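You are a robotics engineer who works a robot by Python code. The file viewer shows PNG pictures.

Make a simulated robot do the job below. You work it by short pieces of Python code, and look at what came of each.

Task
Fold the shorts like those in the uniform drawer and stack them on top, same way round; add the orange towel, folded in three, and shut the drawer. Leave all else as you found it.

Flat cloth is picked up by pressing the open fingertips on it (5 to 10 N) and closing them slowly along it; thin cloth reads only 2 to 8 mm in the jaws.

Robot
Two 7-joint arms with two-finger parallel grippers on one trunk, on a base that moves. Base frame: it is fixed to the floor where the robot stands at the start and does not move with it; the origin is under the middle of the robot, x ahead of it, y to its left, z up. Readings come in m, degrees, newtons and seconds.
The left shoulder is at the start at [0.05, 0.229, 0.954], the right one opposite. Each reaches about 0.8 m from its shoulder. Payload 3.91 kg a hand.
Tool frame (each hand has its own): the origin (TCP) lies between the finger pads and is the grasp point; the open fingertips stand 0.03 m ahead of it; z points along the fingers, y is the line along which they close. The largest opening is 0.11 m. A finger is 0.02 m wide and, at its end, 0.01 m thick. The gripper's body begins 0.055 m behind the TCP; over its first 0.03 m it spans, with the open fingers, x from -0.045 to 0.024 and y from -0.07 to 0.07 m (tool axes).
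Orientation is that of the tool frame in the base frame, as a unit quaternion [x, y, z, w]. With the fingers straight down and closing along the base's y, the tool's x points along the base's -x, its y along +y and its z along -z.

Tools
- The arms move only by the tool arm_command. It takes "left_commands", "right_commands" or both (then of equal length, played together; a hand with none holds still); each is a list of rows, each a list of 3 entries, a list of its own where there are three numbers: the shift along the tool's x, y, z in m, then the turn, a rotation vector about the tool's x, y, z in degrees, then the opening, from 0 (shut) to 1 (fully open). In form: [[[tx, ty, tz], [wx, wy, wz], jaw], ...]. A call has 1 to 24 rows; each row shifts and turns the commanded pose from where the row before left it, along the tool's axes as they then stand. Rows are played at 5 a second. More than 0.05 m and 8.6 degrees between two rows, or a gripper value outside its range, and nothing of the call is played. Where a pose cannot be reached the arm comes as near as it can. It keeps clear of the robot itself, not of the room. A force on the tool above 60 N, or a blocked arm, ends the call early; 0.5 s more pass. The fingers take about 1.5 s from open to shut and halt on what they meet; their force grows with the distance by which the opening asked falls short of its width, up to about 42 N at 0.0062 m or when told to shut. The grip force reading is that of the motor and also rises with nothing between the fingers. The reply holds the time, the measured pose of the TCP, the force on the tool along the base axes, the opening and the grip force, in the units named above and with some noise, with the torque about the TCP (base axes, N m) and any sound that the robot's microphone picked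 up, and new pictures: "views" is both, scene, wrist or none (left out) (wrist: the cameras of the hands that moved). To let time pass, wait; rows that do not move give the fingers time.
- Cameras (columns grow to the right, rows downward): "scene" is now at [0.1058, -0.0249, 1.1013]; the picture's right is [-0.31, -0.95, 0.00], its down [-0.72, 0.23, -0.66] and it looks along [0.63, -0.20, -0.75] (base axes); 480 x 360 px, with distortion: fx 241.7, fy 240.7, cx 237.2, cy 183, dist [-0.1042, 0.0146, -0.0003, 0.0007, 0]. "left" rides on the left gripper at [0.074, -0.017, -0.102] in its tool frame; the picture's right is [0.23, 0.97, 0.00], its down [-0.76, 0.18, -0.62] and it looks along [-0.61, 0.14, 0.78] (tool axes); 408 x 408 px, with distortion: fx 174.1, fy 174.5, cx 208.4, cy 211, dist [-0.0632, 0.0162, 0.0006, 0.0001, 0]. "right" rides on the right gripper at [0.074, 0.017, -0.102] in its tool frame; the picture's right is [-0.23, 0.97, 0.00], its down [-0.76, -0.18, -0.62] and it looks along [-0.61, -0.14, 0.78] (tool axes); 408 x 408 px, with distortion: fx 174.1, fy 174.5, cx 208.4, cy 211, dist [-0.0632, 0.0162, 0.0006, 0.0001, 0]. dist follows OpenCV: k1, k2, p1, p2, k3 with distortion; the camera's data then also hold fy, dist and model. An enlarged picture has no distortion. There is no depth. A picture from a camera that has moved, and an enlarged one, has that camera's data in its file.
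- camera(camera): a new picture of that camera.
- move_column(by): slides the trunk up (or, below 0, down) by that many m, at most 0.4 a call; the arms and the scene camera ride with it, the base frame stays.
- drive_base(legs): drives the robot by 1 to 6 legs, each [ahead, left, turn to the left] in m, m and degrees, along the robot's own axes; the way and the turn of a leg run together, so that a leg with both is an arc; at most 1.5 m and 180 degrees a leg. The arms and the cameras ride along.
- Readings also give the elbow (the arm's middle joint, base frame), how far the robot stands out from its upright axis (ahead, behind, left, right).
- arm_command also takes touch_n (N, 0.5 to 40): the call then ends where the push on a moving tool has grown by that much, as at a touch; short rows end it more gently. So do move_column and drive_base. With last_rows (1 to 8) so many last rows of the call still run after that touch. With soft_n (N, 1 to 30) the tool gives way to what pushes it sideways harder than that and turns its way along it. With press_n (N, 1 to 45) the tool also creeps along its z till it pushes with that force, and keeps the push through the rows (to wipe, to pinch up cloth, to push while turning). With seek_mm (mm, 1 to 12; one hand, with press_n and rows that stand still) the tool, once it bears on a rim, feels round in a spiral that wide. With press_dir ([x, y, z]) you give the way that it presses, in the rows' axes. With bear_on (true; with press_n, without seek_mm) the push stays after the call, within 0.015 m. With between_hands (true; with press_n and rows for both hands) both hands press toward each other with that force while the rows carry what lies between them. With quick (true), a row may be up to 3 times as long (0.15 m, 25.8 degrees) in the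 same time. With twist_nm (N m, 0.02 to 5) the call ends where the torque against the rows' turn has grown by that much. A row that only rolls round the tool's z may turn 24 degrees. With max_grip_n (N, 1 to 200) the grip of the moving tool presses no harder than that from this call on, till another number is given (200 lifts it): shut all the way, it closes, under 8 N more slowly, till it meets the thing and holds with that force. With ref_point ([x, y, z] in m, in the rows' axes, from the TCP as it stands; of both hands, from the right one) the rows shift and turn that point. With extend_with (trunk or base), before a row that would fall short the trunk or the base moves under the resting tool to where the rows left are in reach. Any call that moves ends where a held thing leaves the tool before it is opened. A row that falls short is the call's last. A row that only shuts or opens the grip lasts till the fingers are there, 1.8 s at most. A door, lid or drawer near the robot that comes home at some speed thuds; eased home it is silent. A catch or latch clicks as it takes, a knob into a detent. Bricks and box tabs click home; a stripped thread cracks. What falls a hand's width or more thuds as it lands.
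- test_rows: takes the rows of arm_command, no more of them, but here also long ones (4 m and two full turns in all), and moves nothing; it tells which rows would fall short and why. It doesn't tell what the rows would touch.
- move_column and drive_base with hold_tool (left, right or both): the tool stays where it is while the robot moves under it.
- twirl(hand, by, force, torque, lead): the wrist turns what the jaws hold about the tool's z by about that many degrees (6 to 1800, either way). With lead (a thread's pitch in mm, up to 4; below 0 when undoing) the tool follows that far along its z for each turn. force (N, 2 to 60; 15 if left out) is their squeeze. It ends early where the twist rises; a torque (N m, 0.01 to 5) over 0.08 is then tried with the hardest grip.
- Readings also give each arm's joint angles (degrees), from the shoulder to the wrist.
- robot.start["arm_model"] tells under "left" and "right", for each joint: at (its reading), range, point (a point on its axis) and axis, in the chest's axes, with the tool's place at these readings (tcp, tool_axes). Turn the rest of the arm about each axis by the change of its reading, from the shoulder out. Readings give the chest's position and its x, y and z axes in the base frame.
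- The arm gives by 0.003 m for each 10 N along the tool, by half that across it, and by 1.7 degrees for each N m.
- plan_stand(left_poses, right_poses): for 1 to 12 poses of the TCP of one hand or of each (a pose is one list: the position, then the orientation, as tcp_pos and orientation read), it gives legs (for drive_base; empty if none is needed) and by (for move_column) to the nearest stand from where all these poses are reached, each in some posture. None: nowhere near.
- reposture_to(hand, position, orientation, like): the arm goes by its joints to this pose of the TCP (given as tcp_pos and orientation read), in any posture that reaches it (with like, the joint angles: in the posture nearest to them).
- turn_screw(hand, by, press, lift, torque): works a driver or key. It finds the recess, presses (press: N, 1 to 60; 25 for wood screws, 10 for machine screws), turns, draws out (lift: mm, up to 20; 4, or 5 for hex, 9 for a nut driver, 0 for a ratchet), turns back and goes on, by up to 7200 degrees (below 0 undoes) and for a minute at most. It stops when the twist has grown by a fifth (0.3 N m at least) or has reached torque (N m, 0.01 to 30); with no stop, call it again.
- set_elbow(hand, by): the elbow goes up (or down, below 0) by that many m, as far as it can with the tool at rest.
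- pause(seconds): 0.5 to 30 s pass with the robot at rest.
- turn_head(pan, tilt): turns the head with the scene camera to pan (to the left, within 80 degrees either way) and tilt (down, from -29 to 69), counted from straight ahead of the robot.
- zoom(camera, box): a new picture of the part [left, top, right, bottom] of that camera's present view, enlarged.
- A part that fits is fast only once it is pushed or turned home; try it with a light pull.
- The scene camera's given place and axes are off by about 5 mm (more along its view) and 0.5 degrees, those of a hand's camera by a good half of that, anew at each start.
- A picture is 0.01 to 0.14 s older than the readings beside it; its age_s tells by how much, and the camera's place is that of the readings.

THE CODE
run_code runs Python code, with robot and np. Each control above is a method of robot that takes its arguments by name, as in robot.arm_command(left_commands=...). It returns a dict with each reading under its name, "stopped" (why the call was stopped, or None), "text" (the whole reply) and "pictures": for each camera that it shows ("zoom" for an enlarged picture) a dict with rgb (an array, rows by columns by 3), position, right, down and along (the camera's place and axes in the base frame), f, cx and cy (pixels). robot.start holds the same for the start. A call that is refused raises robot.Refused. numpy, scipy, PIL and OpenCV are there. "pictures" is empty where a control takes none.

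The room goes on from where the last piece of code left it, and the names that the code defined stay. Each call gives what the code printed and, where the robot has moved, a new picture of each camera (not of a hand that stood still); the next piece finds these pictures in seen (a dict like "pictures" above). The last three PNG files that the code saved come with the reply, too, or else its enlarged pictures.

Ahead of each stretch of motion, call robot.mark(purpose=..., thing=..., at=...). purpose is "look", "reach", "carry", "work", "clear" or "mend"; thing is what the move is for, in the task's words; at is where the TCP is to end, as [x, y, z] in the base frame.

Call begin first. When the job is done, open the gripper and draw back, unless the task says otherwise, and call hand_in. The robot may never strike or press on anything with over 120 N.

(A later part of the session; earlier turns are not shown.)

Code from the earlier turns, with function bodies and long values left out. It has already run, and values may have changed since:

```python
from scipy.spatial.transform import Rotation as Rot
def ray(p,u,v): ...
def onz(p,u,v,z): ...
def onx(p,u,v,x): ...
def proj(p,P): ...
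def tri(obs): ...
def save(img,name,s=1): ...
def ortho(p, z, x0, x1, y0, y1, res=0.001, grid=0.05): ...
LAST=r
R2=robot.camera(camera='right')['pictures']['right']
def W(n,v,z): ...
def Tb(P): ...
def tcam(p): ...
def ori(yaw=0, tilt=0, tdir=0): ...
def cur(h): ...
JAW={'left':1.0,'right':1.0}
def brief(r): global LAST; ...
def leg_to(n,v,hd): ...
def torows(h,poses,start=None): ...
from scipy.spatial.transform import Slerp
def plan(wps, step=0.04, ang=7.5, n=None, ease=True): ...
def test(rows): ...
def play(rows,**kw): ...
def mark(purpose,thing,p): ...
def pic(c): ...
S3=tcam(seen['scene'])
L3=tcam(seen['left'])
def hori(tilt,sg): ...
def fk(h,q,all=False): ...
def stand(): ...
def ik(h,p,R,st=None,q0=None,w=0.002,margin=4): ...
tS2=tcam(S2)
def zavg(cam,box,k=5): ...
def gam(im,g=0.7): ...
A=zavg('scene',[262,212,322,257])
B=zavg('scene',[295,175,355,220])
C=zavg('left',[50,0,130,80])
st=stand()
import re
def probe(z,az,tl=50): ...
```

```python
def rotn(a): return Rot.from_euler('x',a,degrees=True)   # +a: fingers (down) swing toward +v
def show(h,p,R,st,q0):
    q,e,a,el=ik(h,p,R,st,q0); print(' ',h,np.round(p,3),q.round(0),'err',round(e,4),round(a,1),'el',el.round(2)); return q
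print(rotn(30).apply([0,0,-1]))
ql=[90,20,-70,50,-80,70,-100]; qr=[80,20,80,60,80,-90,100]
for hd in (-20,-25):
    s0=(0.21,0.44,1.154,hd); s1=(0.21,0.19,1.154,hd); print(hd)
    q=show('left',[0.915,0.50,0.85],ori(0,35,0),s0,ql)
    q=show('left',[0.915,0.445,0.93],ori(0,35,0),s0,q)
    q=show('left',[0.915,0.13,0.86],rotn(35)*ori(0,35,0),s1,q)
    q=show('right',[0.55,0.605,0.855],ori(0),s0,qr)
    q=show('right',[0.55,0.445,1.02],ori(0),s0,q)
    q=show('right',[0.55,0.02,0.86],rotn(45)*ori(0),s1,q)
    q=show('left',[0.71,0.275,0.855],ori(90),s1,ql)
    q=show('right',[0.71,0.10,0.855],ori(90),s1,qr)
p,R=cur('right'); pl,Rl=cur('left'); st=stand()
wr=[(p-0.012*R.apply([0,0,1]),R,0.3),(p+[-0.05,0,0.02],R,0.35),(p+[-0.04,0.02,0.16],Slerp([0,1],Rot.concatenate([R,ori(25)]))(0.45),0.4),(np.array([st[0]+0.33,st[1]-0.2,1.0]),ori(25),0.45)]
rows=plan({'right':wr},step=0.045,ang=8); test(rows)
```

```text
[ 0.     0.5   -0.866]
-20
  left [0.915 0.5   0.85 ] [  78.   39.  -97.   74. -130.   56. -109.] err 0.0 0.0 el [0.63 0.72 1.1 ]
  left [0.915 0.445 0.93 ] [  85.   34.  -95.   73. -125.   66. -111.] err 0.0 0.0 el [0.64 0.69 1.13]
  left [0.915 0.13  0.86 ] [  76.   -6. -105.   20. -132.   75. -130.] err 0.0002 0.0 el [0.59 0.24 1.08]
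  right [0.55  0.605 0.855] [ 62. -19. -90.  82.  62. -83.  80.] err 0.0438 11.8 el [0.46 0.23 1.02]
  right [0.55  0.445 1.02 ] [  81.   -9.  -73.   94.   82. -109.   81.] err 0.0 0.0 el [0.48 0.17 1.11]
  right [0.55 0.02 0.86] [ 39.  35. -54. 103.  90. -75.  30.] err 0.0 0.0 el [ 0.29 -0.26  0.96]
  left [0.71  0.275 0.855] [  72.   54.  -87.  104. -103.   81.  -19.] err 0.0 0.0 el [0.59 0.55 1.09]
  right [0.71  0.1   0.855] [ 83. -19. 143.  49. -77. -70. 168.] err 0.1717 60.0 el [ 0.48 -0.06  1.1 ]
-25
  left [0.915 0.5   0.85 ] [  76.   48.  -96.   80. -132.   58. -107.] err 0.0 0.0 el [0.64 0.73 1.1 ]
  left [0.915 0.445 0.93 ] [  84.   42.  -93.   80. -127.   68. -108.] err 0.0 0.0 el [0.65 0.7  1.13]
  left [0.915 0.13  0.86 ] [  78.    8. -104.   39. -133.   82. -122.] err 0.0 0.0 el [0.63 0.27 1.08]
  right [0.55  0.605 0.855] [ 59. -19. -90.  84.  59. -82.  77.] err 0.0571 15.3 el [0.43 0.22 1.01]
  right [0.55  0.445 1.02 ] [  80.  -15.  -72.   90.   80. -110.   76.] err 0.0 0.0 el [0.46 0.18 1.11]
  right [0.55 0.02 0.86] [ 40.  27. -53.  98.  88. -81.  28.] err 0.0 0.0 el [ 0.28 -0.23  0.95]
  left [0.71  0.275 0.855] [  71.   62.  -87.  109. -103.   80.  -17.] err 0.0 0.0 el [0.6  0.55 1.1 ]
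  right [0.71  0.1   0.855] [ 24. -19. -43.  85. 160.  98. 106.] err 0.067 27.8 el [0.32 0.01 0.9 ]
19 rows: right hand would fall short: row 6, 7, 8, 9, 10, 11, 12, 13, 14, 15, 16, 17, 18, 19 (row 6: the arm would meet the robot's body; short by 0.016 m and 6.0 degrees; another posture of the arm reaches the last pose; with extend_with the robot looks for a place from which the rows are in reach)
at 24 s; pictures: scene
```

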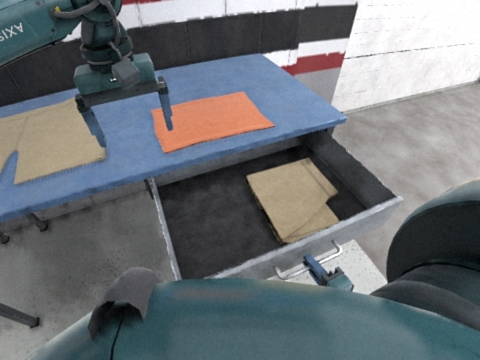

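```python
print('foot',Tb(onz(R2,238,12,0.03)),onz(R2,238,12,0.03),onz(R2,245,24,0.03),onz(R2,316,3,0.03))
def ikb(h,p,R,st,seeds=None):
    best=None
    for q0 in (seeds or ([[85,20,-90,60,-100,70,-100],[60,50,-70,100,-100,80,-20]] if h=='left' else [[80,-5,-80,70,80,-90,80],[50,40,-60,100,90,-80,30]])):
        q,e,a,el=ik(h,p,R,st,q0,w=0.0007,margin=3)
        if best is None or e+a/300<best[1]+best[2]/300-1e-4: best=(q,e,a,el)
    q,e,a,el=best; print('  ',h[0],np.round(p,3),q.round(0),'err',round(e,4),round(a,1),'el',el.round(2)); return best
for hd,v0,v1 in ((0,0.44,0.16),(-8,0.45,0.16),(-12,0.46,0.17)):
    s0=(0.215,v0,1.13,hd); s1=(0.215,v1,1.13,hd); print(hd)
    ikb('left',[0.905,0.51,0.85],ori(0,38,0),s0)
    ikb('left',[0.905,0.46,0.94],ori(0,42,0),s0)
    ikb('left',[0.905,0.125,0.86],rotn(20)*ori(0,45,0),s1)
    ikb('right',[0.57,0.60,0.855],ori(0),s0)
    ikb('right',[0.57,0.46,1.02],rotn(15)*ori(0),s0)
    ikb('right',[0.57,0.02,0.86],rotn(45)*ori(0),s1)
    ikb('left',[0.71,0.275,0.855],ori(90),s1)
    ikb('right',[0.71,0.10,0.855],ori(90),s1)
p,R=cur('right'); st=stand()
for dv,fr,yaw in ((-0.05,0.2,0),(-0.1,0.3,0),(-0.08,0.1,-20)):
    Rf=ori(yaw)
    wr=[(p-0.012*R.apply([0,0,1]),R,0.3),(p+[-0.05,0,0.02],R,0.35),(p+[-0.03,dv,0.15],Slerp([0,1],Rot.concatenate([R,Rf]))(fr),0.4),(np.array([st[0]+0.36,st[1]-0.27,1.0]),Rf,0.45)]
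    rows=plan({'right':wr},step=0.045,ang=8); test(rows)
```

```text
foot [-0.0069 -0.1898  0.03  ] [ 0.0382 -0.186   0.03  ] [ 0.0834 -0.1588  0.03  ] [0.086  0.1542 0.03  ]
0
   l [0.905 0.51  0.85 ] [  82.    9. -104.   54. -122.   50. -118.] err 0.0 0.0 el [0.57 0.7  1.08]
   l [0.905 0.46  0.94 ] [  90.    5. -102.   57. -121.   57. -115.] err 0.0 0.0 el [0.58 0.68 1.13]
   l [0.905 0.125 0.86 ] [  74.  -20.  -91.   21. -148.   60. -128.] err 0.0021 0.5 el [0.54 0.26 1.05]
   r [0.57  0.6   0.855] [ 74. -13. -90.  77.  74. -90.  90.] err 0.0 0.0 el [0.55 0.3  1.05]
   r [0.57 0.46 1.02] [ 82.  19. -68. 113.  90. -96.  93.] err 0.0 0.0 el [0.56 0.13 1.1 ]
   r [0.57 0.02 0.86] [ 51.  66. -72. 121. 101. -49.  39.] err 0.0 0.0 el [ 0.38 -0.34  1.04]
   l [0.71  0.275 0.855] [ 81.  29. -93.  88. -97.  82. -30.] err 0.0 0.0 el [0.54 0.52 1.09]
   r [0.71  0.1   0.855] [ 79.  20. -90.  83.  80. -85. -27.] err 0.0 0.0 el [ 0.56 -0.16  1.07]
-8
   l [0.905 0.51  0.85 ] [  83.   22. -103.   66. -127.   54. -110.] err 0.0 0.0 el [0.6  0.73 1.09]
   l [0.905 0.46  0.94 ] [  91.   17. -101.   68. -125.   62. -108.] err 0.0 0.0 el [0.61 0.7  1.13]
   l [0.905 0.125 0.86 ] [  84.   -4. -114.   45. -130.   65. -111.] err 0.0 0.0 el [0.59 0.3  1.09]
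   r [0.57  0.6   0.855] [ 73. -20. -90.  72.  73. -90.  84.] err 0.0008 0.2 el [0.52 0.3  1.05]
   r [0.57 0.46 1.02] [ 83.  11. -69. 107.  90. -95.  86.] err 0.0 0.0 el [0.53 0.13 1.1 ]
   r [0.57 0.02 0.86] [ 48.  52. -65. 114.  97. -59.  39.] err 0.0 0.0 el [ 0.36 -0.33  1.  ]
   l [0.71  0.275 0.855] [ 81.  41. -93.  97. -98.  82. -26.] err 0.0 0.0 el [0.56 0.53 1.09]
   r [0.71  0.1   0.855] [ 79.   8. -90.  73.  80. -85. -33.] err 0.0 0.0 el [ 0.53 -0.14  1.07]
-12
   l [0.905 0.51  0.85 ] [  83.   27. -103.   71. -129.   56. -106.] err 0.0 0.0 el [0.61 0.74 1.09]
   l [0.905 0.46  0.94 ] [  91.   22. -101.   73. -127.   64. -105.] err 0.0 0.0 el [0.62 0.71 1.13]
   l [0.905 0.125 0.86 ] [  85.    2. -114.   50. -131.   67. -108.] err 0.0 0.0 el [0.61 0.31 1.09]
   r [0.57  0.6   0.855] [ 72. -20. -90.  74.  72. -89.  82.] err 0.0075 2.0 el [0.51 0.29 1.04]
   r [0.57 0.46 1.02] [ 83.   9. -70. 104.  90. -95.  83.] err 0.0 0.0 el [0.51 0.13 1.1 ]
   r [0.57 0.02 0.86] [ 48.  47. -64. 110.  97. -63.  36.] err 0.0 0.0 el [ 0.34 -0.31  0.99]
   l [0.71  0.275 0.855] [ 81.  46. -93. 100. -98.  81. -23.] err 0.0 0.0 el [0.58 0.54 1.09]
   r [0.71  0.1   0.855] [ 79.   4. -90.  68.  80. -85. -37.] err 0.0 0.0 el [ 0.52 -0.13  1.07]
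19 rows: right hand would fall short: row 7, 8, 9, 10, 11, 12, 13, 14, 15 (row 7: joint 4 at its end (1 is at the shoulder); short by 0.014 m and 5.0 degrees; another posture of the arm reaches the last pose; with extend_with the robot looks for a place from which the rows are in reach)
17 rows: right hand would fall short: row 5, 6, 7, 8, 9, 10, 11, 12, 13, 14, 15, 16, 17 (row 5: joint 1, 7 at its end (1 is at the shoulder); short by 0.046 m and 8.0 degrees; another posture of the arm reaches the last pose; with extend_with the robot looks for a place from which the rows are in reach)
20 rows: right hand would fall short: row 5, 6, 7, 8, 9, 10, 11, 12, 13, 14, 15, 16, 17, 18, 19, 20 (row 5: joint 1, 7 at its end (1 is at the shoulder); short by 0.016 m and 1.0 degrees; another posture of the arm reaches the last pose; with extend_with the robot looks for a place from which the rows are in reach)
at 24 s; pictures: scene
```

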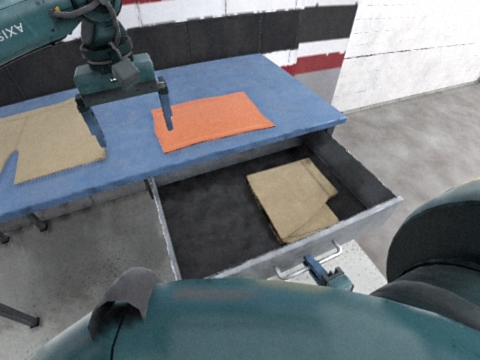

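```python
p,R=cur('right'); st=stand(); pl,Rl=cur('left')
for fr,fr2,dv in ((0.05,0.3,0),(0.1,0.45,0),(0.15,0.5,-0.03)):
    Rf=ori(0); sl=Slerp([0,1],Rot.concatenate([R,Rf]))
    wr=[(p-0.012*R.apply([0,0,1]),R,0.3),(p+[-0.047,0,0.018],R,0.33),(p+[-0.035,dv,0.11],sl(fr),0.4),(p+[0.04,dv,0.2],sl(fr2),0.45),(np.array([st[0]+0.38,st[1]-0.22,0.99]),Rf,0.45)]
    rows=plan({'right':wr},step=0.045,ang=8.2); test(rows)
```

```text
18 rows: right hand would fall short: row 5, 6, 7, 8, 9, 10, 11, 12, 13, 14, 15, 16, 17, 18 (row 5: joint 1, 7 at its end (1 is at the shoulder); short by 0.038 m and 8.0 degrees; another posture of the arm reaches the last pose; with extend_with the robot looks for a place from which the rows are in reach)
18 rows: right hand would fall short: row 4, 5, 6, 7, 8, 9, 10, 11, 12, 13, 14, 15, 16, 17, 18 (row 4: joint 1, 7 at its end (1 is at the shoulder); short by 0.009 m and 1.0 degrees; another posture of the arm reaches the last pose; with extend_with the robot looks for a place from which the rows are in reach)
17 rows: right hand would fall short: row 4, 5, 6, 7, 8, 9, 10, 11, 12, 13, 14, 15, 16, 17 (row 4: joint 1, 7 at its end (1 is at the shoulder); short by 0.019 m and 3.0 degrees; another posture of the arm reaches the last pose; with extend_with the robot looks for a place from which the rows are in reach)
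at 24 s; pictures: scene
```

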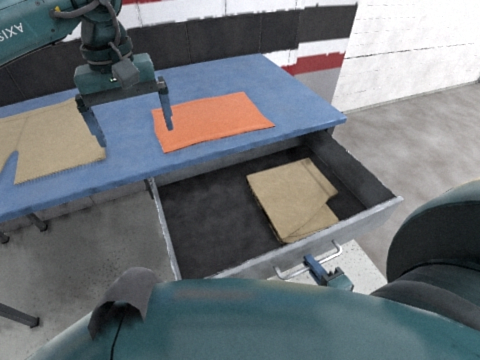

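```python
p,R=cur('right'); zt=R.apply([0,0,1])
mark('clear','uniform drawer handle',p-0.045*zt)
rows={'right':torows('right',[(p,R,0.33),(p-0.012*zt,R,0.33),(p-0.03*zt,R,0.33),(p-0.045*zt,R,0.33)])}
test(rows)
r=play(rows,views='wrist')
```

```text
4 rows: every row is in reach
t 27.1 stop=None base=[-0.2107, -0.1851, 13.1] (n,v)=[-0.2485 -0.1299] chest z 1.153
 l p=[ 0.2463 -0.1302  1.0704] z=[ 0.  0. -1.] y=[0.01 1.   0.  ] F=[-0.2 -0.   0. ] w=0.1101 g=0.1 q=[103, 11, -89, 75, -79, 96, -115] el=[0.1  0.13 1.22]
 r p=[-0.0511 -0.4254  0.7347] z=[ 0.97 -0.   -0.25] y=[0.25 0.   0.97] F=[-0.6 -0.2  0.9] w=0.0368 g=0.0 q=[-60, 8, 6, 111, 1, 24, 98] el=[-0.46 -0.4   0.98]
right joints allow a turn about the tool's z of: [120.0, -20.0]
at 27 s; pictures: scene, right
```

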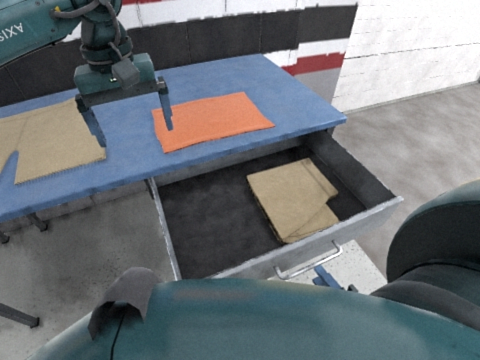

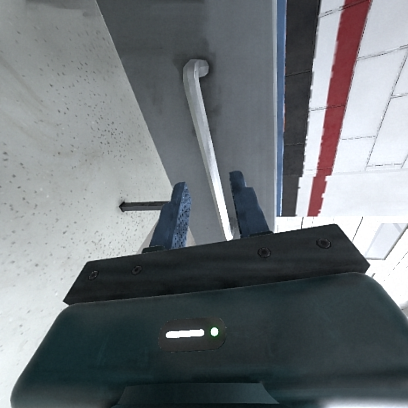

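```python
mark('reach','shorts',(0.57,0.60,0.86))
brief(robot.drive_base(legs=[leg_to(-0.285,0.44,-5)]))
brief(robot.turn_head(pan=0,tilt=42))
```

```text
t 32.6 stop=None base=[-0.3796, 0.3577, 8.7] (n,v)=[-0.2841  0.4374] chest z 1.154
 l p=[0.2106 0.3982 1.0703] z=[ 0.  0. -1.] y=[0.09 1.   0.  ] F=[-0.2 -0.   0. ] w=0.1101 g=0.0 q=[103, 11, -89, 75, -79, 96, -115] el=[0.09 0.67 1.22]
 r p=[-0.1104  0.129   0.7343] z=[ 0.96 -0.08 -0.25] y=[ 0.25 -0.02  0.97] F=[-0.7 -0.1  1.2] w=0.0368 g=0.1 q=[-60, 8, 6, 111, 1, 24, 98] el=[-0.51  0.19  0.98]

t 33.9 stop=None base=[-0.3797, 0.3578, 8.7] (n,v)=[-0.2842  0.4375] chest z 1.154
 l p=[0.2108 0.3986 1.0702] z=[ 0.  0. -1.] y=[0.09 1.   0.  ] F=[-0.3  0.1 -0.1] w=0.1101 g=0.0 q=[103, 11, -89, 75, -79, 96, -115] el=[0.09 0.67 1.22]
 r p=[-0.1103  0.1293  0.7344] z=[ 0.96 -0.08 -0.25] y=[ 0.25 -0.02  0.97] F=[-0.7 -0.1  1.2] w=0.0368 g=0.1 q=[-60, 8, 6, 111, 1, 24, 98] el=[-0.51  0.19  0.98]
at 34 s; pictures: scene, right, left
```

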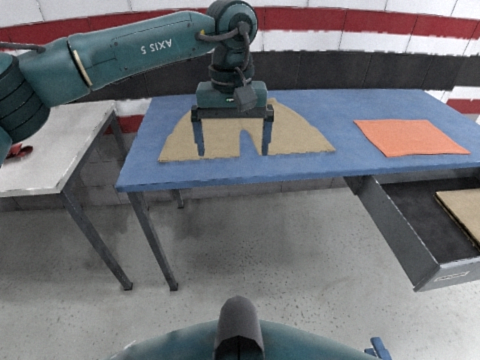

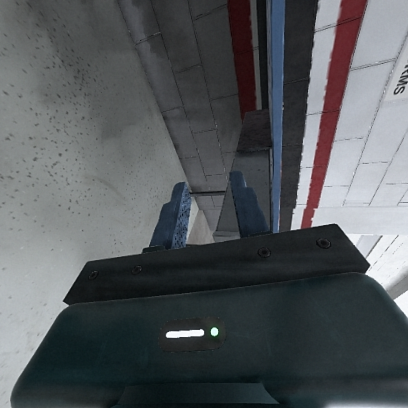

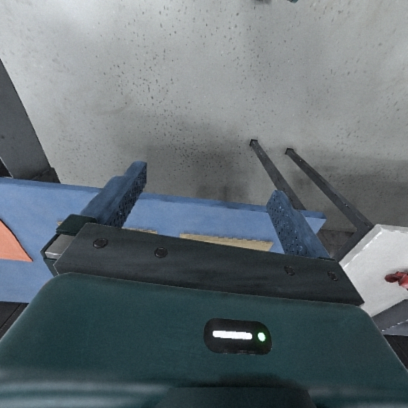

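```python
S8=tcam(seen['scene']); L8=tcam(seen['left'])
Z8=tcam(robot.zoom(camera='scene',box=[140,60,350,190])['pictures']['zoom'])
save(ortho(Z8,0.823,0.38,1.12,-0.1,0.8,res=0.001),'a.png')
p,R=cur('right'); pl,Rl=cur('left'); st=stand()
dN=0.215-st[0]; dV=0.455-st[1]
Rf=ori(0); sl=Slerp([0,1],Rot.concatenate([R,Rf])); Rlf=ori(0,38,0); sll=Slerp([0,1],Rot.concatenate([Rl,Rlf]))
endl=np.array([0.885-dN,0.52-dV,0.95]); endr=np.array([0.57-dN,0.55-dV,0.94])
wr=[(p+[0.13,0.02,0.06],sl(0.3),0.4),(p+[0.2,0.17,0.17],sl(0.7),0.45),(endr,Rf,0.45)]
wl=[(pl+(endl-pl)*[0.35,0.6,0.2],sll(0.35),0.8),(pl+(endl-pl)*[0.8,1.0,0.6],sll(0.8),0.6),(endl,Rlf,0.45)]
rows=plan({'left':wl,'right':wr},step=0.045,ang=8.2); test(rows)
```

```text
17 rows: every row is in reach
at 34 s; pictures: scene, a.png
```

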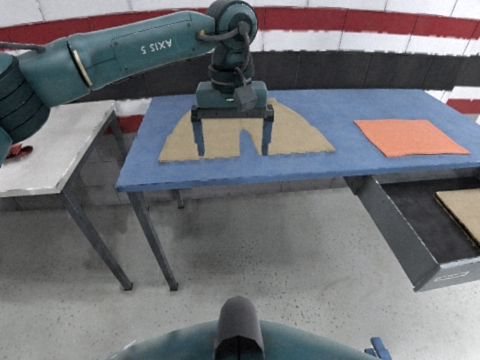

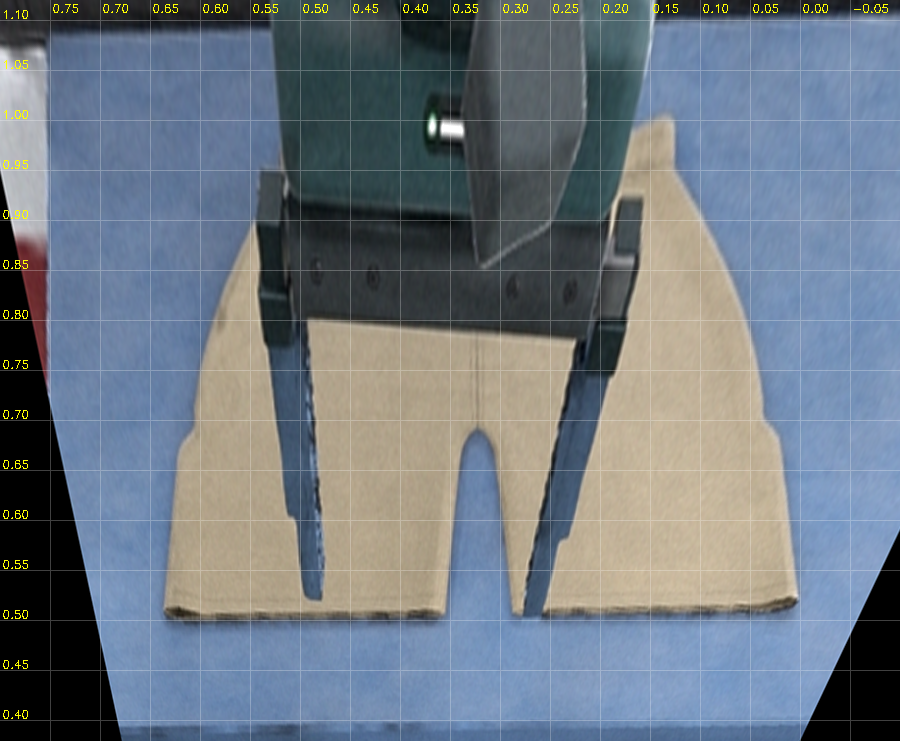

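```python
mark('reach','shorts',(0.57,0.55,0.94))
r=play(rows)
if not r['stopped']:
    r=brief(robot.drive_base(legs=[leg_to(0.212,0.455,-5.5)]))
```

```text
t 37.8 stop=None base=[-0.3797, 0.3578, 8.7] (n,v)=[-0.2842  0.4375] chest z 1.153
 l p=[0.3862 0.5028 0.9495] z=[ 0.61 -0.   -0.79] y=[-0.  1. -0.] F=[ 0.  -0.2  0.1] w=0.0509 g=0.0 q=[91, 23, -102, 74, -121, 61, -111] el=[0.09 0.74 1.16]
 r p=[0.0706 0.5324 0.9404] z=[-0. -0. -1.] y=[-0.  1. -0.] F=[-0.3  0.6 -0.2] w=0.0502 g=0.1 q=[75, -8, -81, 89, 75, -101, 89] el=[0.04 0.24 1.08]
left joints allow a turn about the tool's z of: [70.0, -310.0]
right joints allow a turn about the tool's z of: [90.0, -260.0]
t 40.8 stop=None base=[0.0975, 0.4875, 7.6] (n,v)=[0.2102 0.4505] chest z 1.153
 l p=[0.882  0.5113 0.9501] z=[ 0.61 -0.01 -0.79] y=[ 0.01  1.   -0.  ] F=[-0.1  0.   0.1] w=0.0509 g=0.0 q=[91, 23, -102, 74, -121, 61, -111] el=[0.59 0.75 1.16]
 r p=[0.5665 0.5433 0.9405] z=[ 0.  0. -1.] y=[0. 1. 0.] F=[-0.2  0.6  0. ] w=0.0502 g=0.0 q=[75, -7, -81, 89, 75, -101, 89] el=[0.54 0.25 1.08]
at 41 s; pictures: scene, right, left
```

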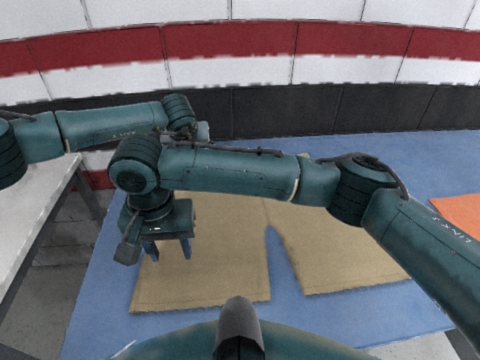

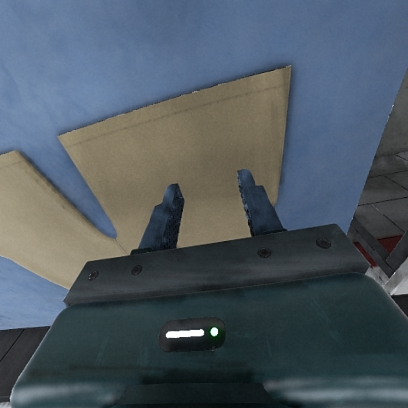

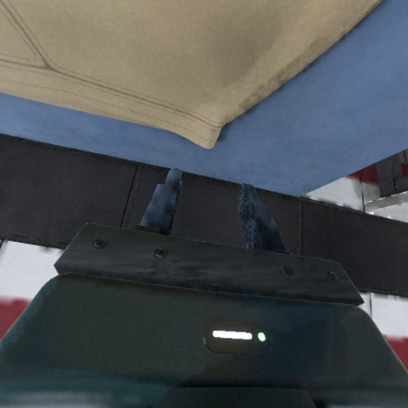

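```python
S9=tcam(seen['scene']); L9=tcam(seen['left']); R9=tcam(seen['right'])
save(ortho(L9,0.824,0.78,1.08,0.28,0.68,res=0.0005,grid=0.02),'a.png')
save(ortho(R9,0.824,0.46,0.76,0.28,0.68,res=0.0005,grid=0.02),'b.png')
save(L9['rgb'],'c.png',2)
print('hem corner',tri([(R9,291,65),(S9,130,313)]),'inner',tri([(R9,58,137),(S9,271,300)]))
print('waist corner',tri([(L9,211,149),(tS2,162,119)]))
```

```text
hem corner (array([0.5013, 0.6303, 0.8407]), [0.00563348423681946, 0.005633484236819337]) inner (array([0.5092, 0.3534, 0.8144]), [0.004139970147166907, 0.004139970147166882])
waist corner (array([0.9877, 0.5189, 0.8299]), [0.002523788358573509, 0.0025237883585738537])
at 41 s; pictures: a.png, b.png, c.png
```

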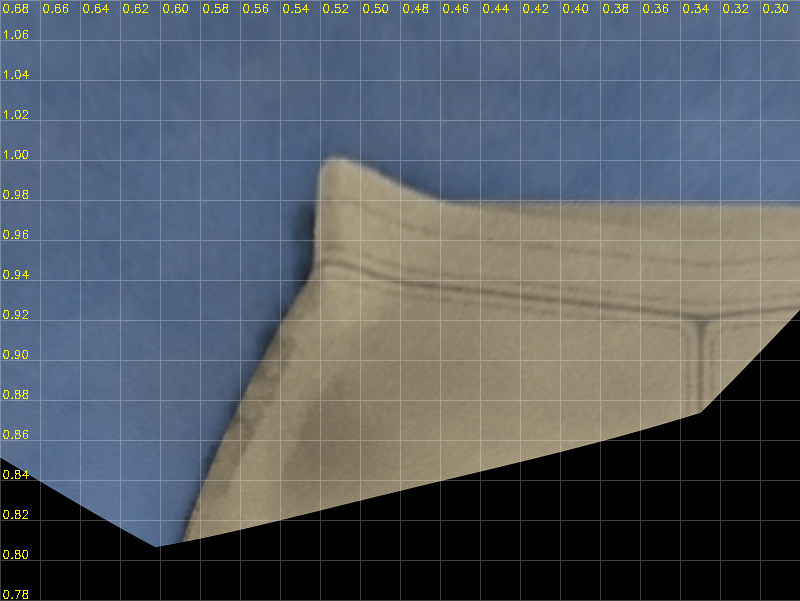

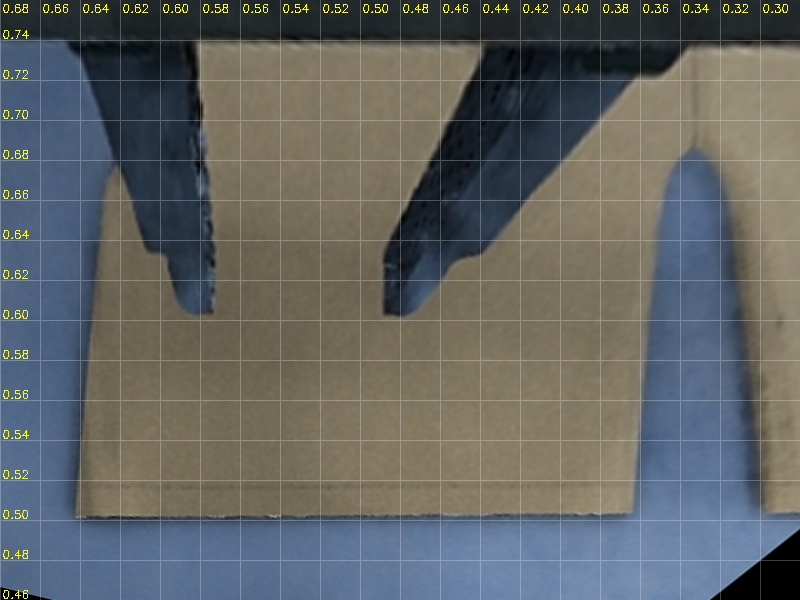

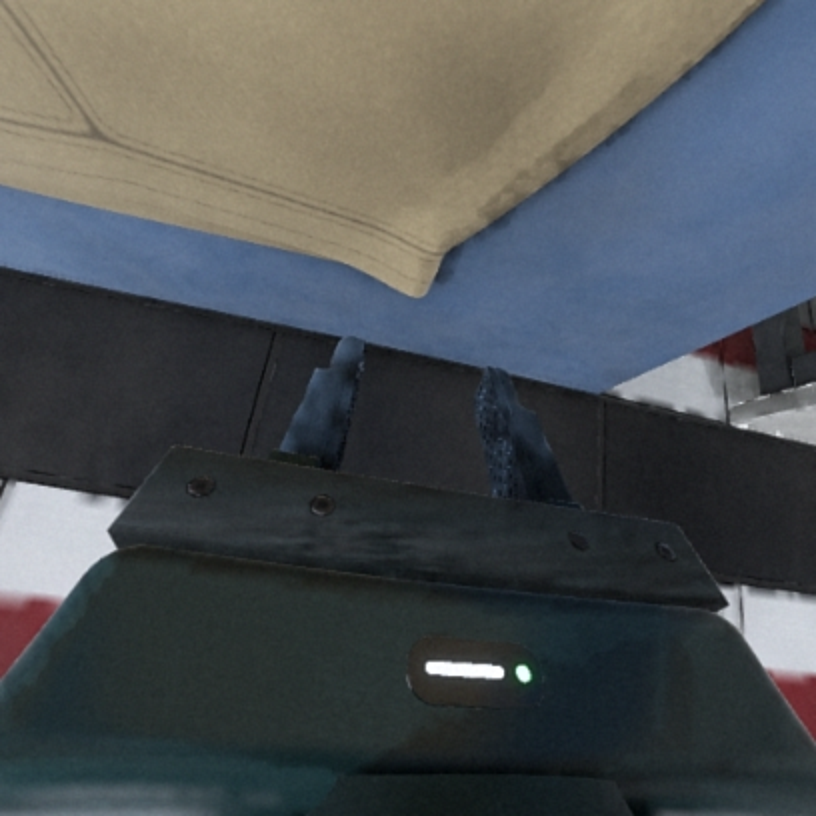

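```python
Rl=ori(0,38,0); Rr=ori(0)
gl=np.array([0.905,0.502,0.868]); gr=np.array([0.56,0.604,0.868])
rows=plan({'left':[(gl+[-0.002,0,0.025],Rl,0.41),(gl,Rl,0.41)],'right':[(gr+[0,-0.004,0.025],Rr,0.41),(gr,Rr,0.41)]},step=0.022)
t=test(rows)
test({'left':torows('left',[(gl+[0.01,0,-0.016],Rl,0.4),(np.array([0.915,0.46,0.94]),ori(0,42,0),0)]),'right':torows('right',[(gr+[0,0,-0.016],Rr,0.4),(np.array([0.56,0.47,1.03]),rotn(15)*Rr,0)])})
if 'every row' in t['text']:
    mark('reach','shorts, left side seam',gr)
    r=play(rows)
    still=[[[0,0,0],[0,0,0],0.41]]*6
    r=play({'left':still,'right':still},press_n=7,views='both')
```

```text
6 rows: every row is in reach
2 rows: every row is in reach
t 42.4 stop=None base=[0.098, 0.4877, 7.6] (n,v)=[0.2107 0.4506] chest z 1.153
 l p=[0.9052 0.5025 0.868 ] z=[ 0.62 -0.   -0.79] y=[-0.  1. -0.] F=[-0.1  0.3  0. ] w=0.0451 g=0.0 q=[82, 16, -104, 60, -125, 52, -112] el=[0.59 0.71 1.11]
 r p=[0.561  0.6037 0.8678] z=[-0.  0. -1.] y=[0. 1. 0.] F=[-0.5  0.5  0.2] w=0.0442 g=0.1 q=[69, -18, -88, 74, 68, -93, 86] el=[0.52 0.31 1.05]
left joints allow a turn about the tool's z of: [70.0, -200.0]
right joints allow a turn about the tool's z of: [90.0, -260.0]
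t 44.0 stop=None base=[0.098, 0.4877, 7.6] (n,v)=[0.2107 0.4506] chest z 1.153
 l p=[0.9144 0.5016 0.8562] z=[ 0.62 -0.   -0.79] y=[-0.  1. -0.] F=[0.1 0.1 0.3] w=0.0451 g=0.0 q=[81, 14, -104, 55, -124, 50, -114] el=[0.59 0.7  1.1 ]
 r p=[0.5607 0.6035 0.8525] z=[-0.  0. -1.] y=[0. 1. 0.] F=[0.3 0.5 2.3] w=0.0442 g=0.1 q=[67, -18, -89, 73, 67, -91, 85] el=[0.51 0.31 1.04]
left joints allow a turn about the tool's z of: [60.0, -180.0]
right joints allow a turn about the tool's z of: [90.0, -260.0]
at 44 s; pictures: scene, right, left
```

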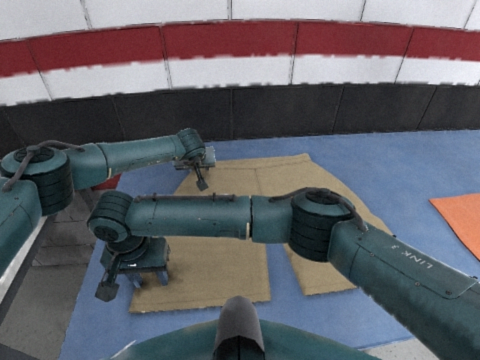

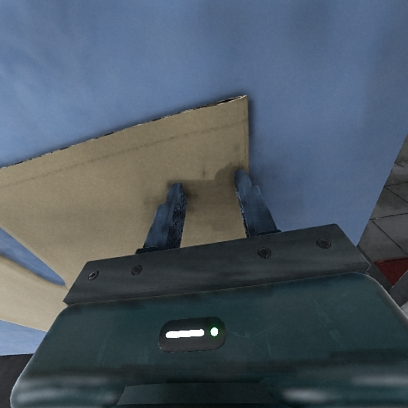

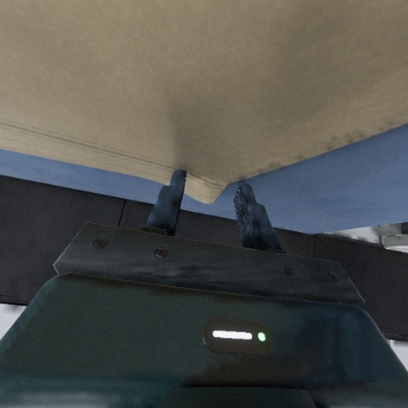

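```python
def pinch_rows(j0,drift,nst=6,step=0.005,first=(0,0,0)):
    # drift: +1/-1/0, the TCP moves along tool y so that one finger stays put
    rows=[[list(first) if i==0 else [0,0,0],[0,0,0],j0] for i in range(nst)]
    w=j0*0.11
    while w-step>0.011:
        w-=step; rows.append([[0,drift*step/2,0],[0,0,0],w/0.11])
    rows.append([[0,drift*(w-0.005)/2,0],[0,0,0],0.0])
    rows+=[[[0,0,0],[0,0,0],0.0]]*2
    return rows
r=play({'left':pinch_rows(0.41,-1,first=(0,-0.002,0)),'right':pinch_rows(0.41,-1)},press_n=7,views='both')
save(r['pictures']['left']['rgb'],'a.png',2);save(r['pictures']['right']['rgb'],'b.png',2)
```

```text
t 47.2 stop=None base=[0.098, 0.4877, 7.6] (n,v)=[0.2107 0.4506] chest z 1.154
 l p=[0.9241 0.4805 0.8485] z=[ 0.62 -0.   -0.78] y=[0.01 1.   0.  ] F=[-2.   2.2  7.3] w=0.0077 g=11.8 q=[79, 8, -104, 45, -123, 48, -118] el=[0.59 0.67 1.09]
 r p=[0.5606 0.5843 0.8524] z=[ 0.01  0.   -1.  ] y=[0. 1. 0.] F=[1.6 2.1 6.4] w=0.0022 g=41.5 q=[67, -14, -89, 78, 67, -92, 86] el=[0.52 0.29 1.04]
left joints allow a turn about the tool's z of: [60.0, -120.0]
right joints allow a turn about the tool's z of: [100.0, -260.0]
at 47 s; pictures: scene, right, left, a.png, b.png
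```

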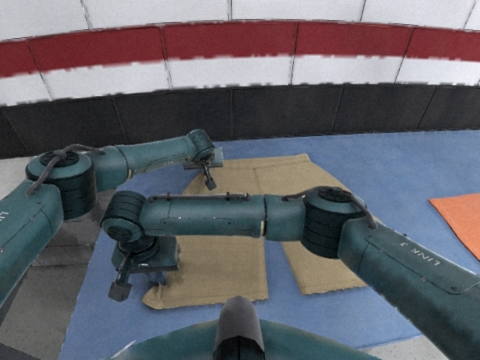

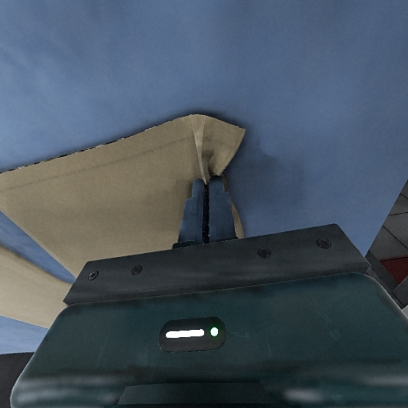

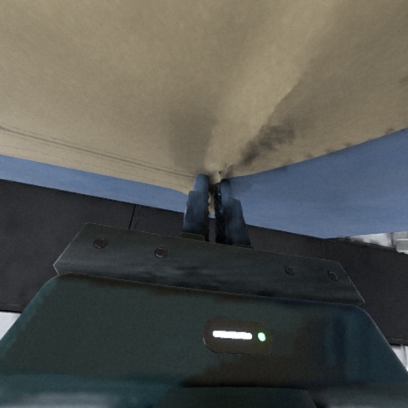

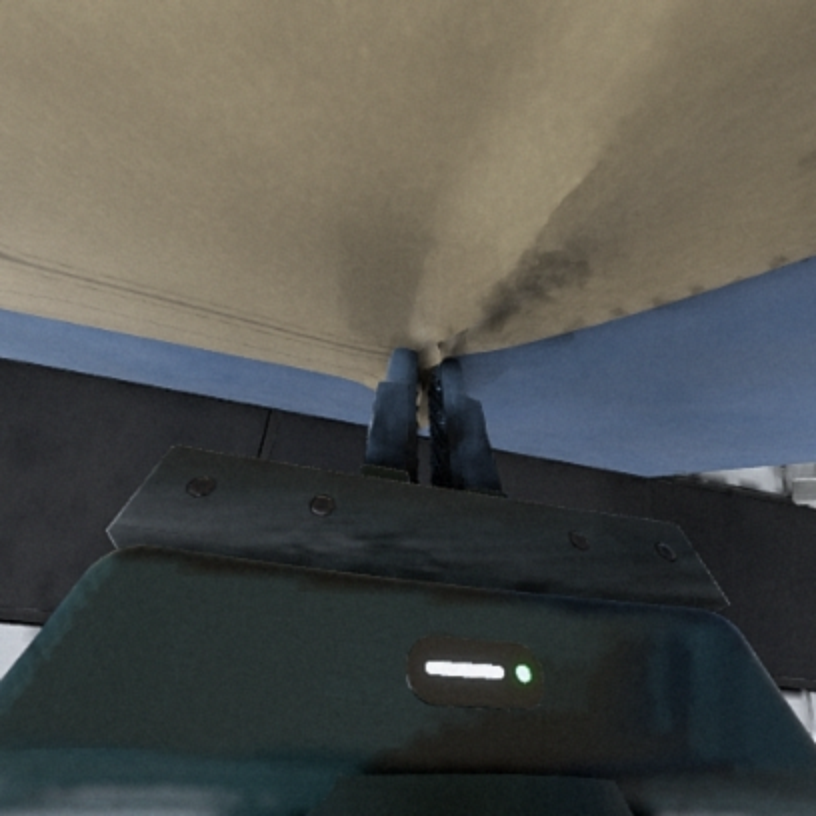

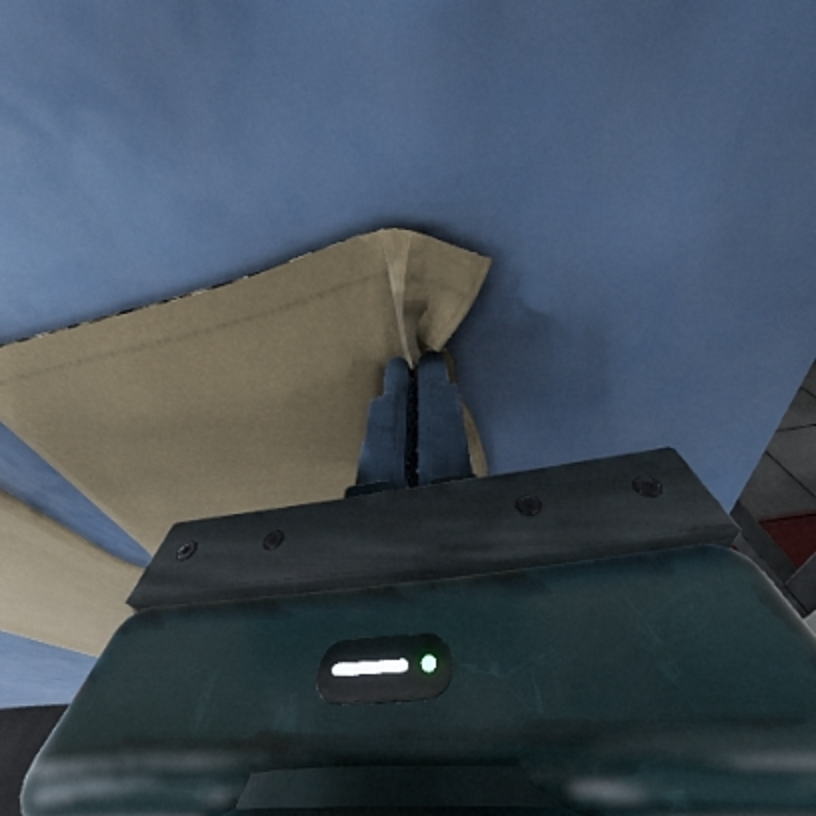

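```python
r=brief(robot.pause(seconds=0.5))
A=zavg('left',[150,130,270,250],3);B=zavg('right',[150,100,270,220],3)
save(gam(A['rgb']),'a.png',1.5);save(gam(B['rgb']),'b.png',1.5)
```

```text
t 47.7 stop=None base=[0.098, 0.4877, 7.6] (n,v)=[0.2107 0.4506] chest z 1.153
 l p=[0.924  0.4805 0.8485] z=[ 0.62 -0.   -0.78] y=[0.01 1.   0.  ] F=[-1.9  2.2  6.8] w=0.0077 g=12.0 q=[79, 8, -104, 45, -123, 48, -118] el=[0.59 0.67 1.09]
 r p=[0.5606 0.5843 0.8524] z=[ 0.01 -0.   -1.  ] y=[ 0.  1. -0.] F=[1.5 1.9 6.3] w=0.0022 g=42.2 q=[67, -14, -89, 78, 67, -92, 86] el=[0.52 0.29 1.04]
at 48 s; pictures: scene, a.png, b.png
```

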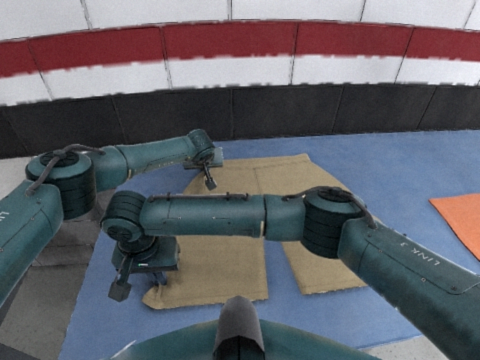

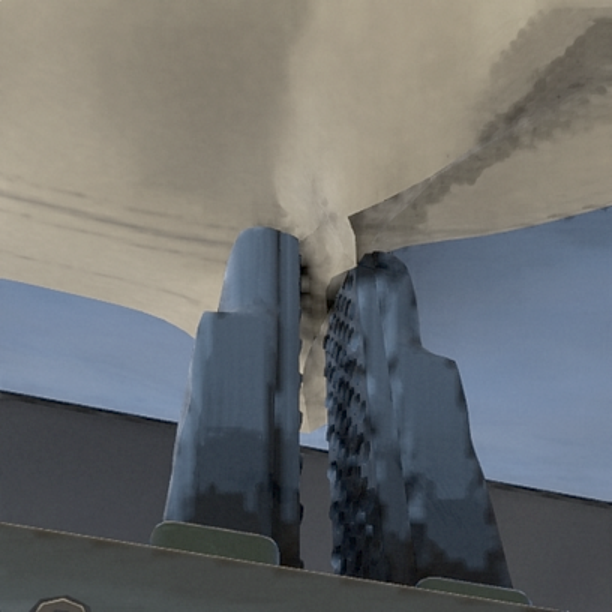

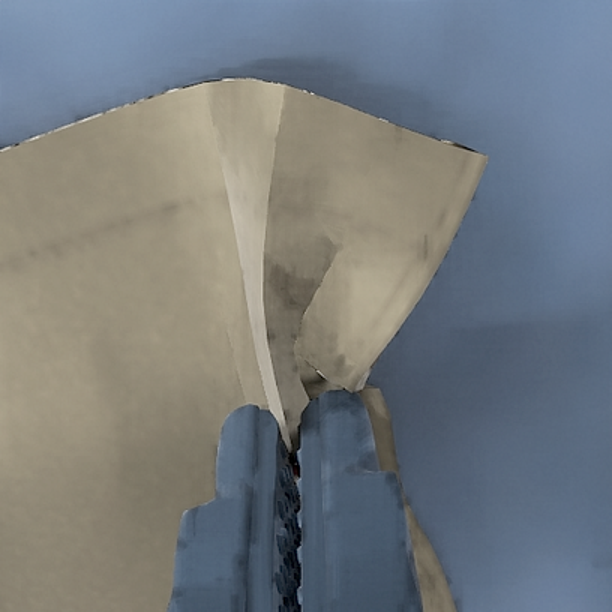

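```python
def tip(h): 
    p,R=cur(h); return p+0.03*R.apply([0,0,1])
def bytip(t,R,j): return (np.array(t,float)-0.03*R.apply([0,0,1]),R,j)
tl0,tr0=tip('left'),tip('right'); print(tl0,tr0)
JAW['left']=JAW['right']=0.0
wl=[bytip(tl0+[0,-0.003,0.015],ori(0,38,0),0),bytip([tl0[0]-0.002,0.468,0.868],ori(0,40,0),0),bytip([tl0[0]-0.003,0.455,0.893],rotn(5)*ori(0,43,0),0)]
wr=[bytip(tr0+[0,-0.005,0.02],ori(0),0),bytip([tr0[0]+0.002,0.535,0.925],rotn(6)*ori(0),0),bytip([tr0[0]+0.004,0.46,1.0],rotn(15)*ori(0),0)]
rows=plan({'left':wl,'right':wr},step=0.022); t=test(rows)
if 'every row' in t['text']:
    mark('work','shorts, lengthwise fold',wr[-1][0])
    r=play(rows,views='both')
    save(r['pictures']['scene']['rgb'],'a.png',2)
```

```text
[0.9426 0.4805 0.825 ] [0.5608 0.5843 0.8224]
12 rows: every row is in reach
t 50.6 stop=None base=[0.0979, 0.4877, 7.6] (n,v)=[0.2106 0.4506] chest z 1.154
 l p=[0.9192 0.4532 0.9104] z=[ 0.68  0.07 -0.73] y=[-0.    1.    0.09] F=[-0.9  0.  -0.6] w=0.0074 g=11.1 q=[86, 6, -105, 52, -126, 57, -112] el=[0.59 0.65 1.13]
 r p=[0.5667 0.4513 1.0252] z=[-0.01  0.26 -0.97] y=[-0.    0.97  0.26] F=[ 0.8  0.5 -0.5] w=0.0022 g=41.8 q=[78, 15, -67, 110, 86, -98, 86] el=[0.53 0.13 1.1 ]
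left joints allow a turn about the tool's z of: [60.0, -300.0]
right joints allow a turn about the tool's z of: [80.0, -250.0]
at 51 s; pictures: scene, right, left, a.png
```

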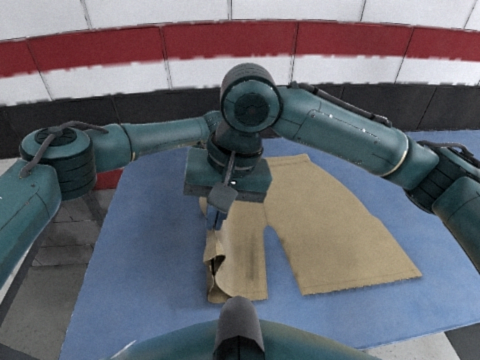

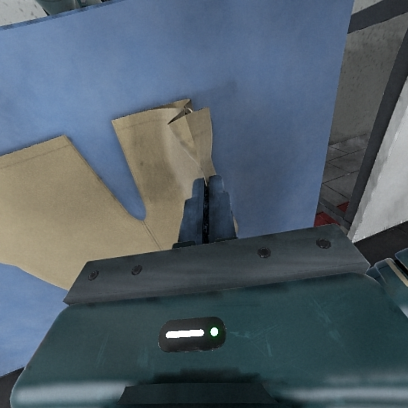

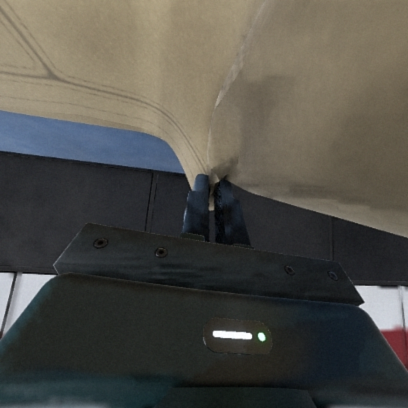

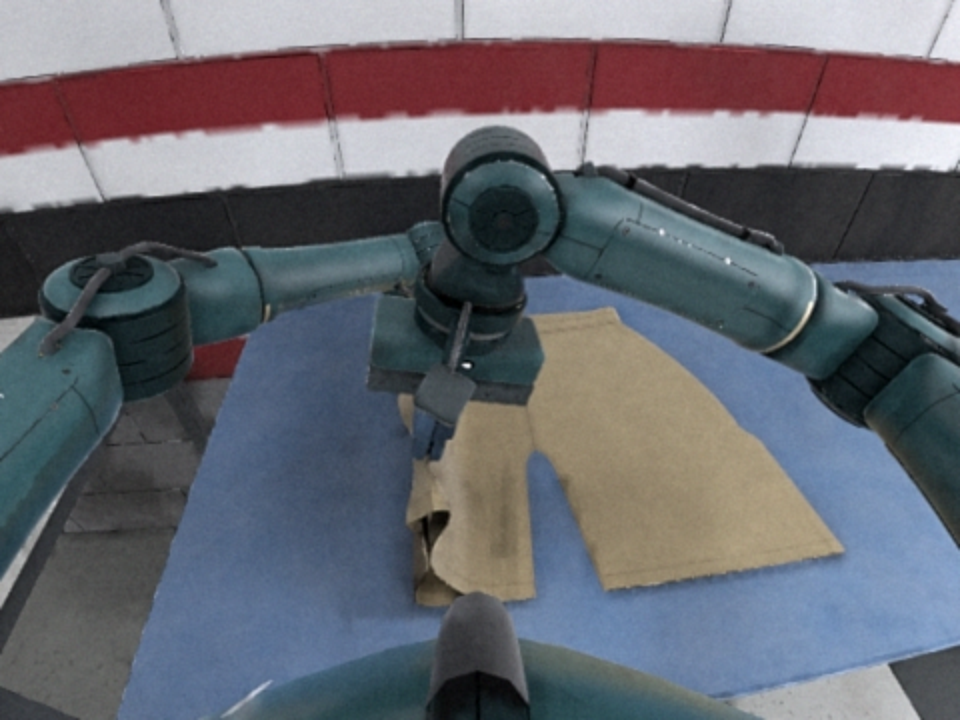

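```python
st=stand(); b=Tb([*LAST['robot x, y, heading'][:2],0])
mark('work','shorts, lengthwise fold',cur('right')[0]+[0,-0.26,0])
l=leg_to(b[0],b[1]-0.26,st[3]); l[2]=0.0; print(l)
r=brief(robot.drive_base(legs=[l]))
print(tip('left'),tip('right'))
save(r['pictures']['scene']['rgb'],'a.png',2)
```

```text
[0.027628658547420616, -0.2585278654746332, 0.0]
t 53.9 stop=None base=[0.162, 0.2302, 7.9] (n,v)=[0.2119 0.1853] chest z 1.154
 l p=[0.9203 0.1887 0.9105] z=[ 0.68  0.06 -0.73] y=[-0.    1.    0.09] F=[-1.   0.5 -0.4] w=0.0074 g=10.8 q=[86, 6, -105, 52, -126, 57, -112] el=[0.6  0.39 1.12]
 r p=[0.5678 0.1878 1.0249] z=[-0.01  0.26 -0.97] y=[0.   0.97 0.26] F=[ 0.8  0.8 -0.3] w=0.0022 g=41.8 q=[78, 15, -67, 110, 86, -98, 86] el=[ 0.53 -0.14  1.1 ]

[0.9406 0.1906 0.8885] [0.5676 0.1955 0.9959]
at 54 s; pictures: scene, right, left, a.png
```

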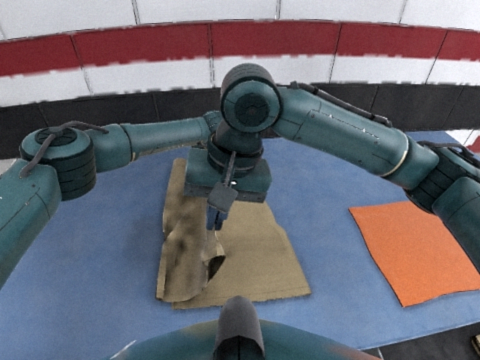

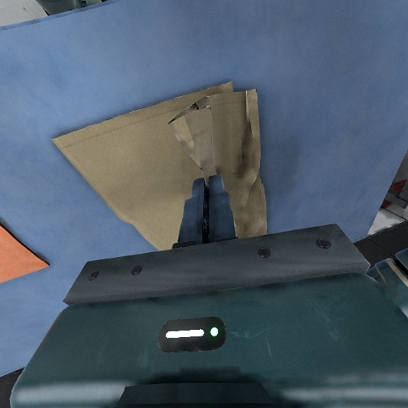

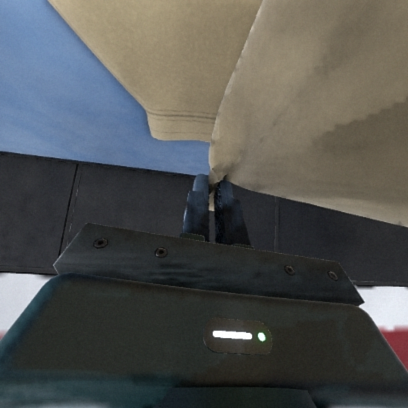

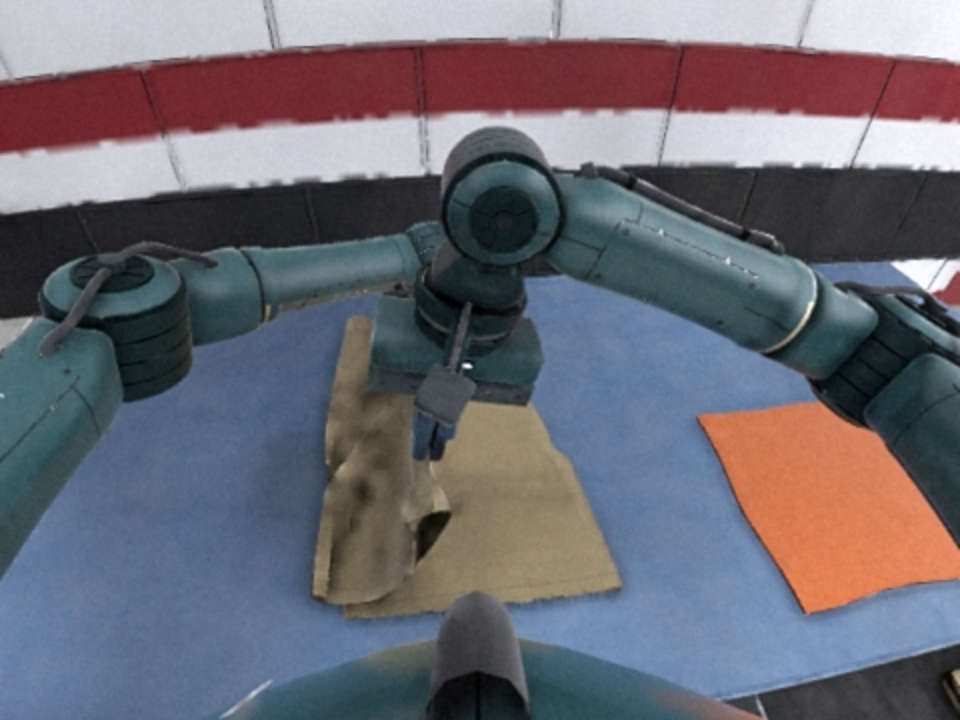

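```python
S10=tcam(seen['scene']); L10=tcam(seen['left']); R10=tcam(seen['right'])
save(ortho(L10,0.824,0.78,1.08,0.0,0.40,res=0.0005,grid=0.02),'a.png')
save(ortho(R10,0.824,0.46,0.80,-0.02,0.40,res=0.0005,grid=0.02),'b.png')
wl=[bytip([0.941,0.186,0.872],rotn(13)*ori(0,45,0),0),bytip([0.942,0.178,0.850],rotn(20)*ori(0,45,0),0)]
wr=[bytip([0.565,0.115,0.935],rotn(32)*ori(0),0),bytip([0.562,0.068,0.85],rotn(48)*ori(0),0)]
rows=plan({'left':wl,'right':wr},step=0.02,ang=5); t=test(rows)
```

```text
12 rows: every row is in reach
at 54 s; pictures: scene, a.png, b.png
```

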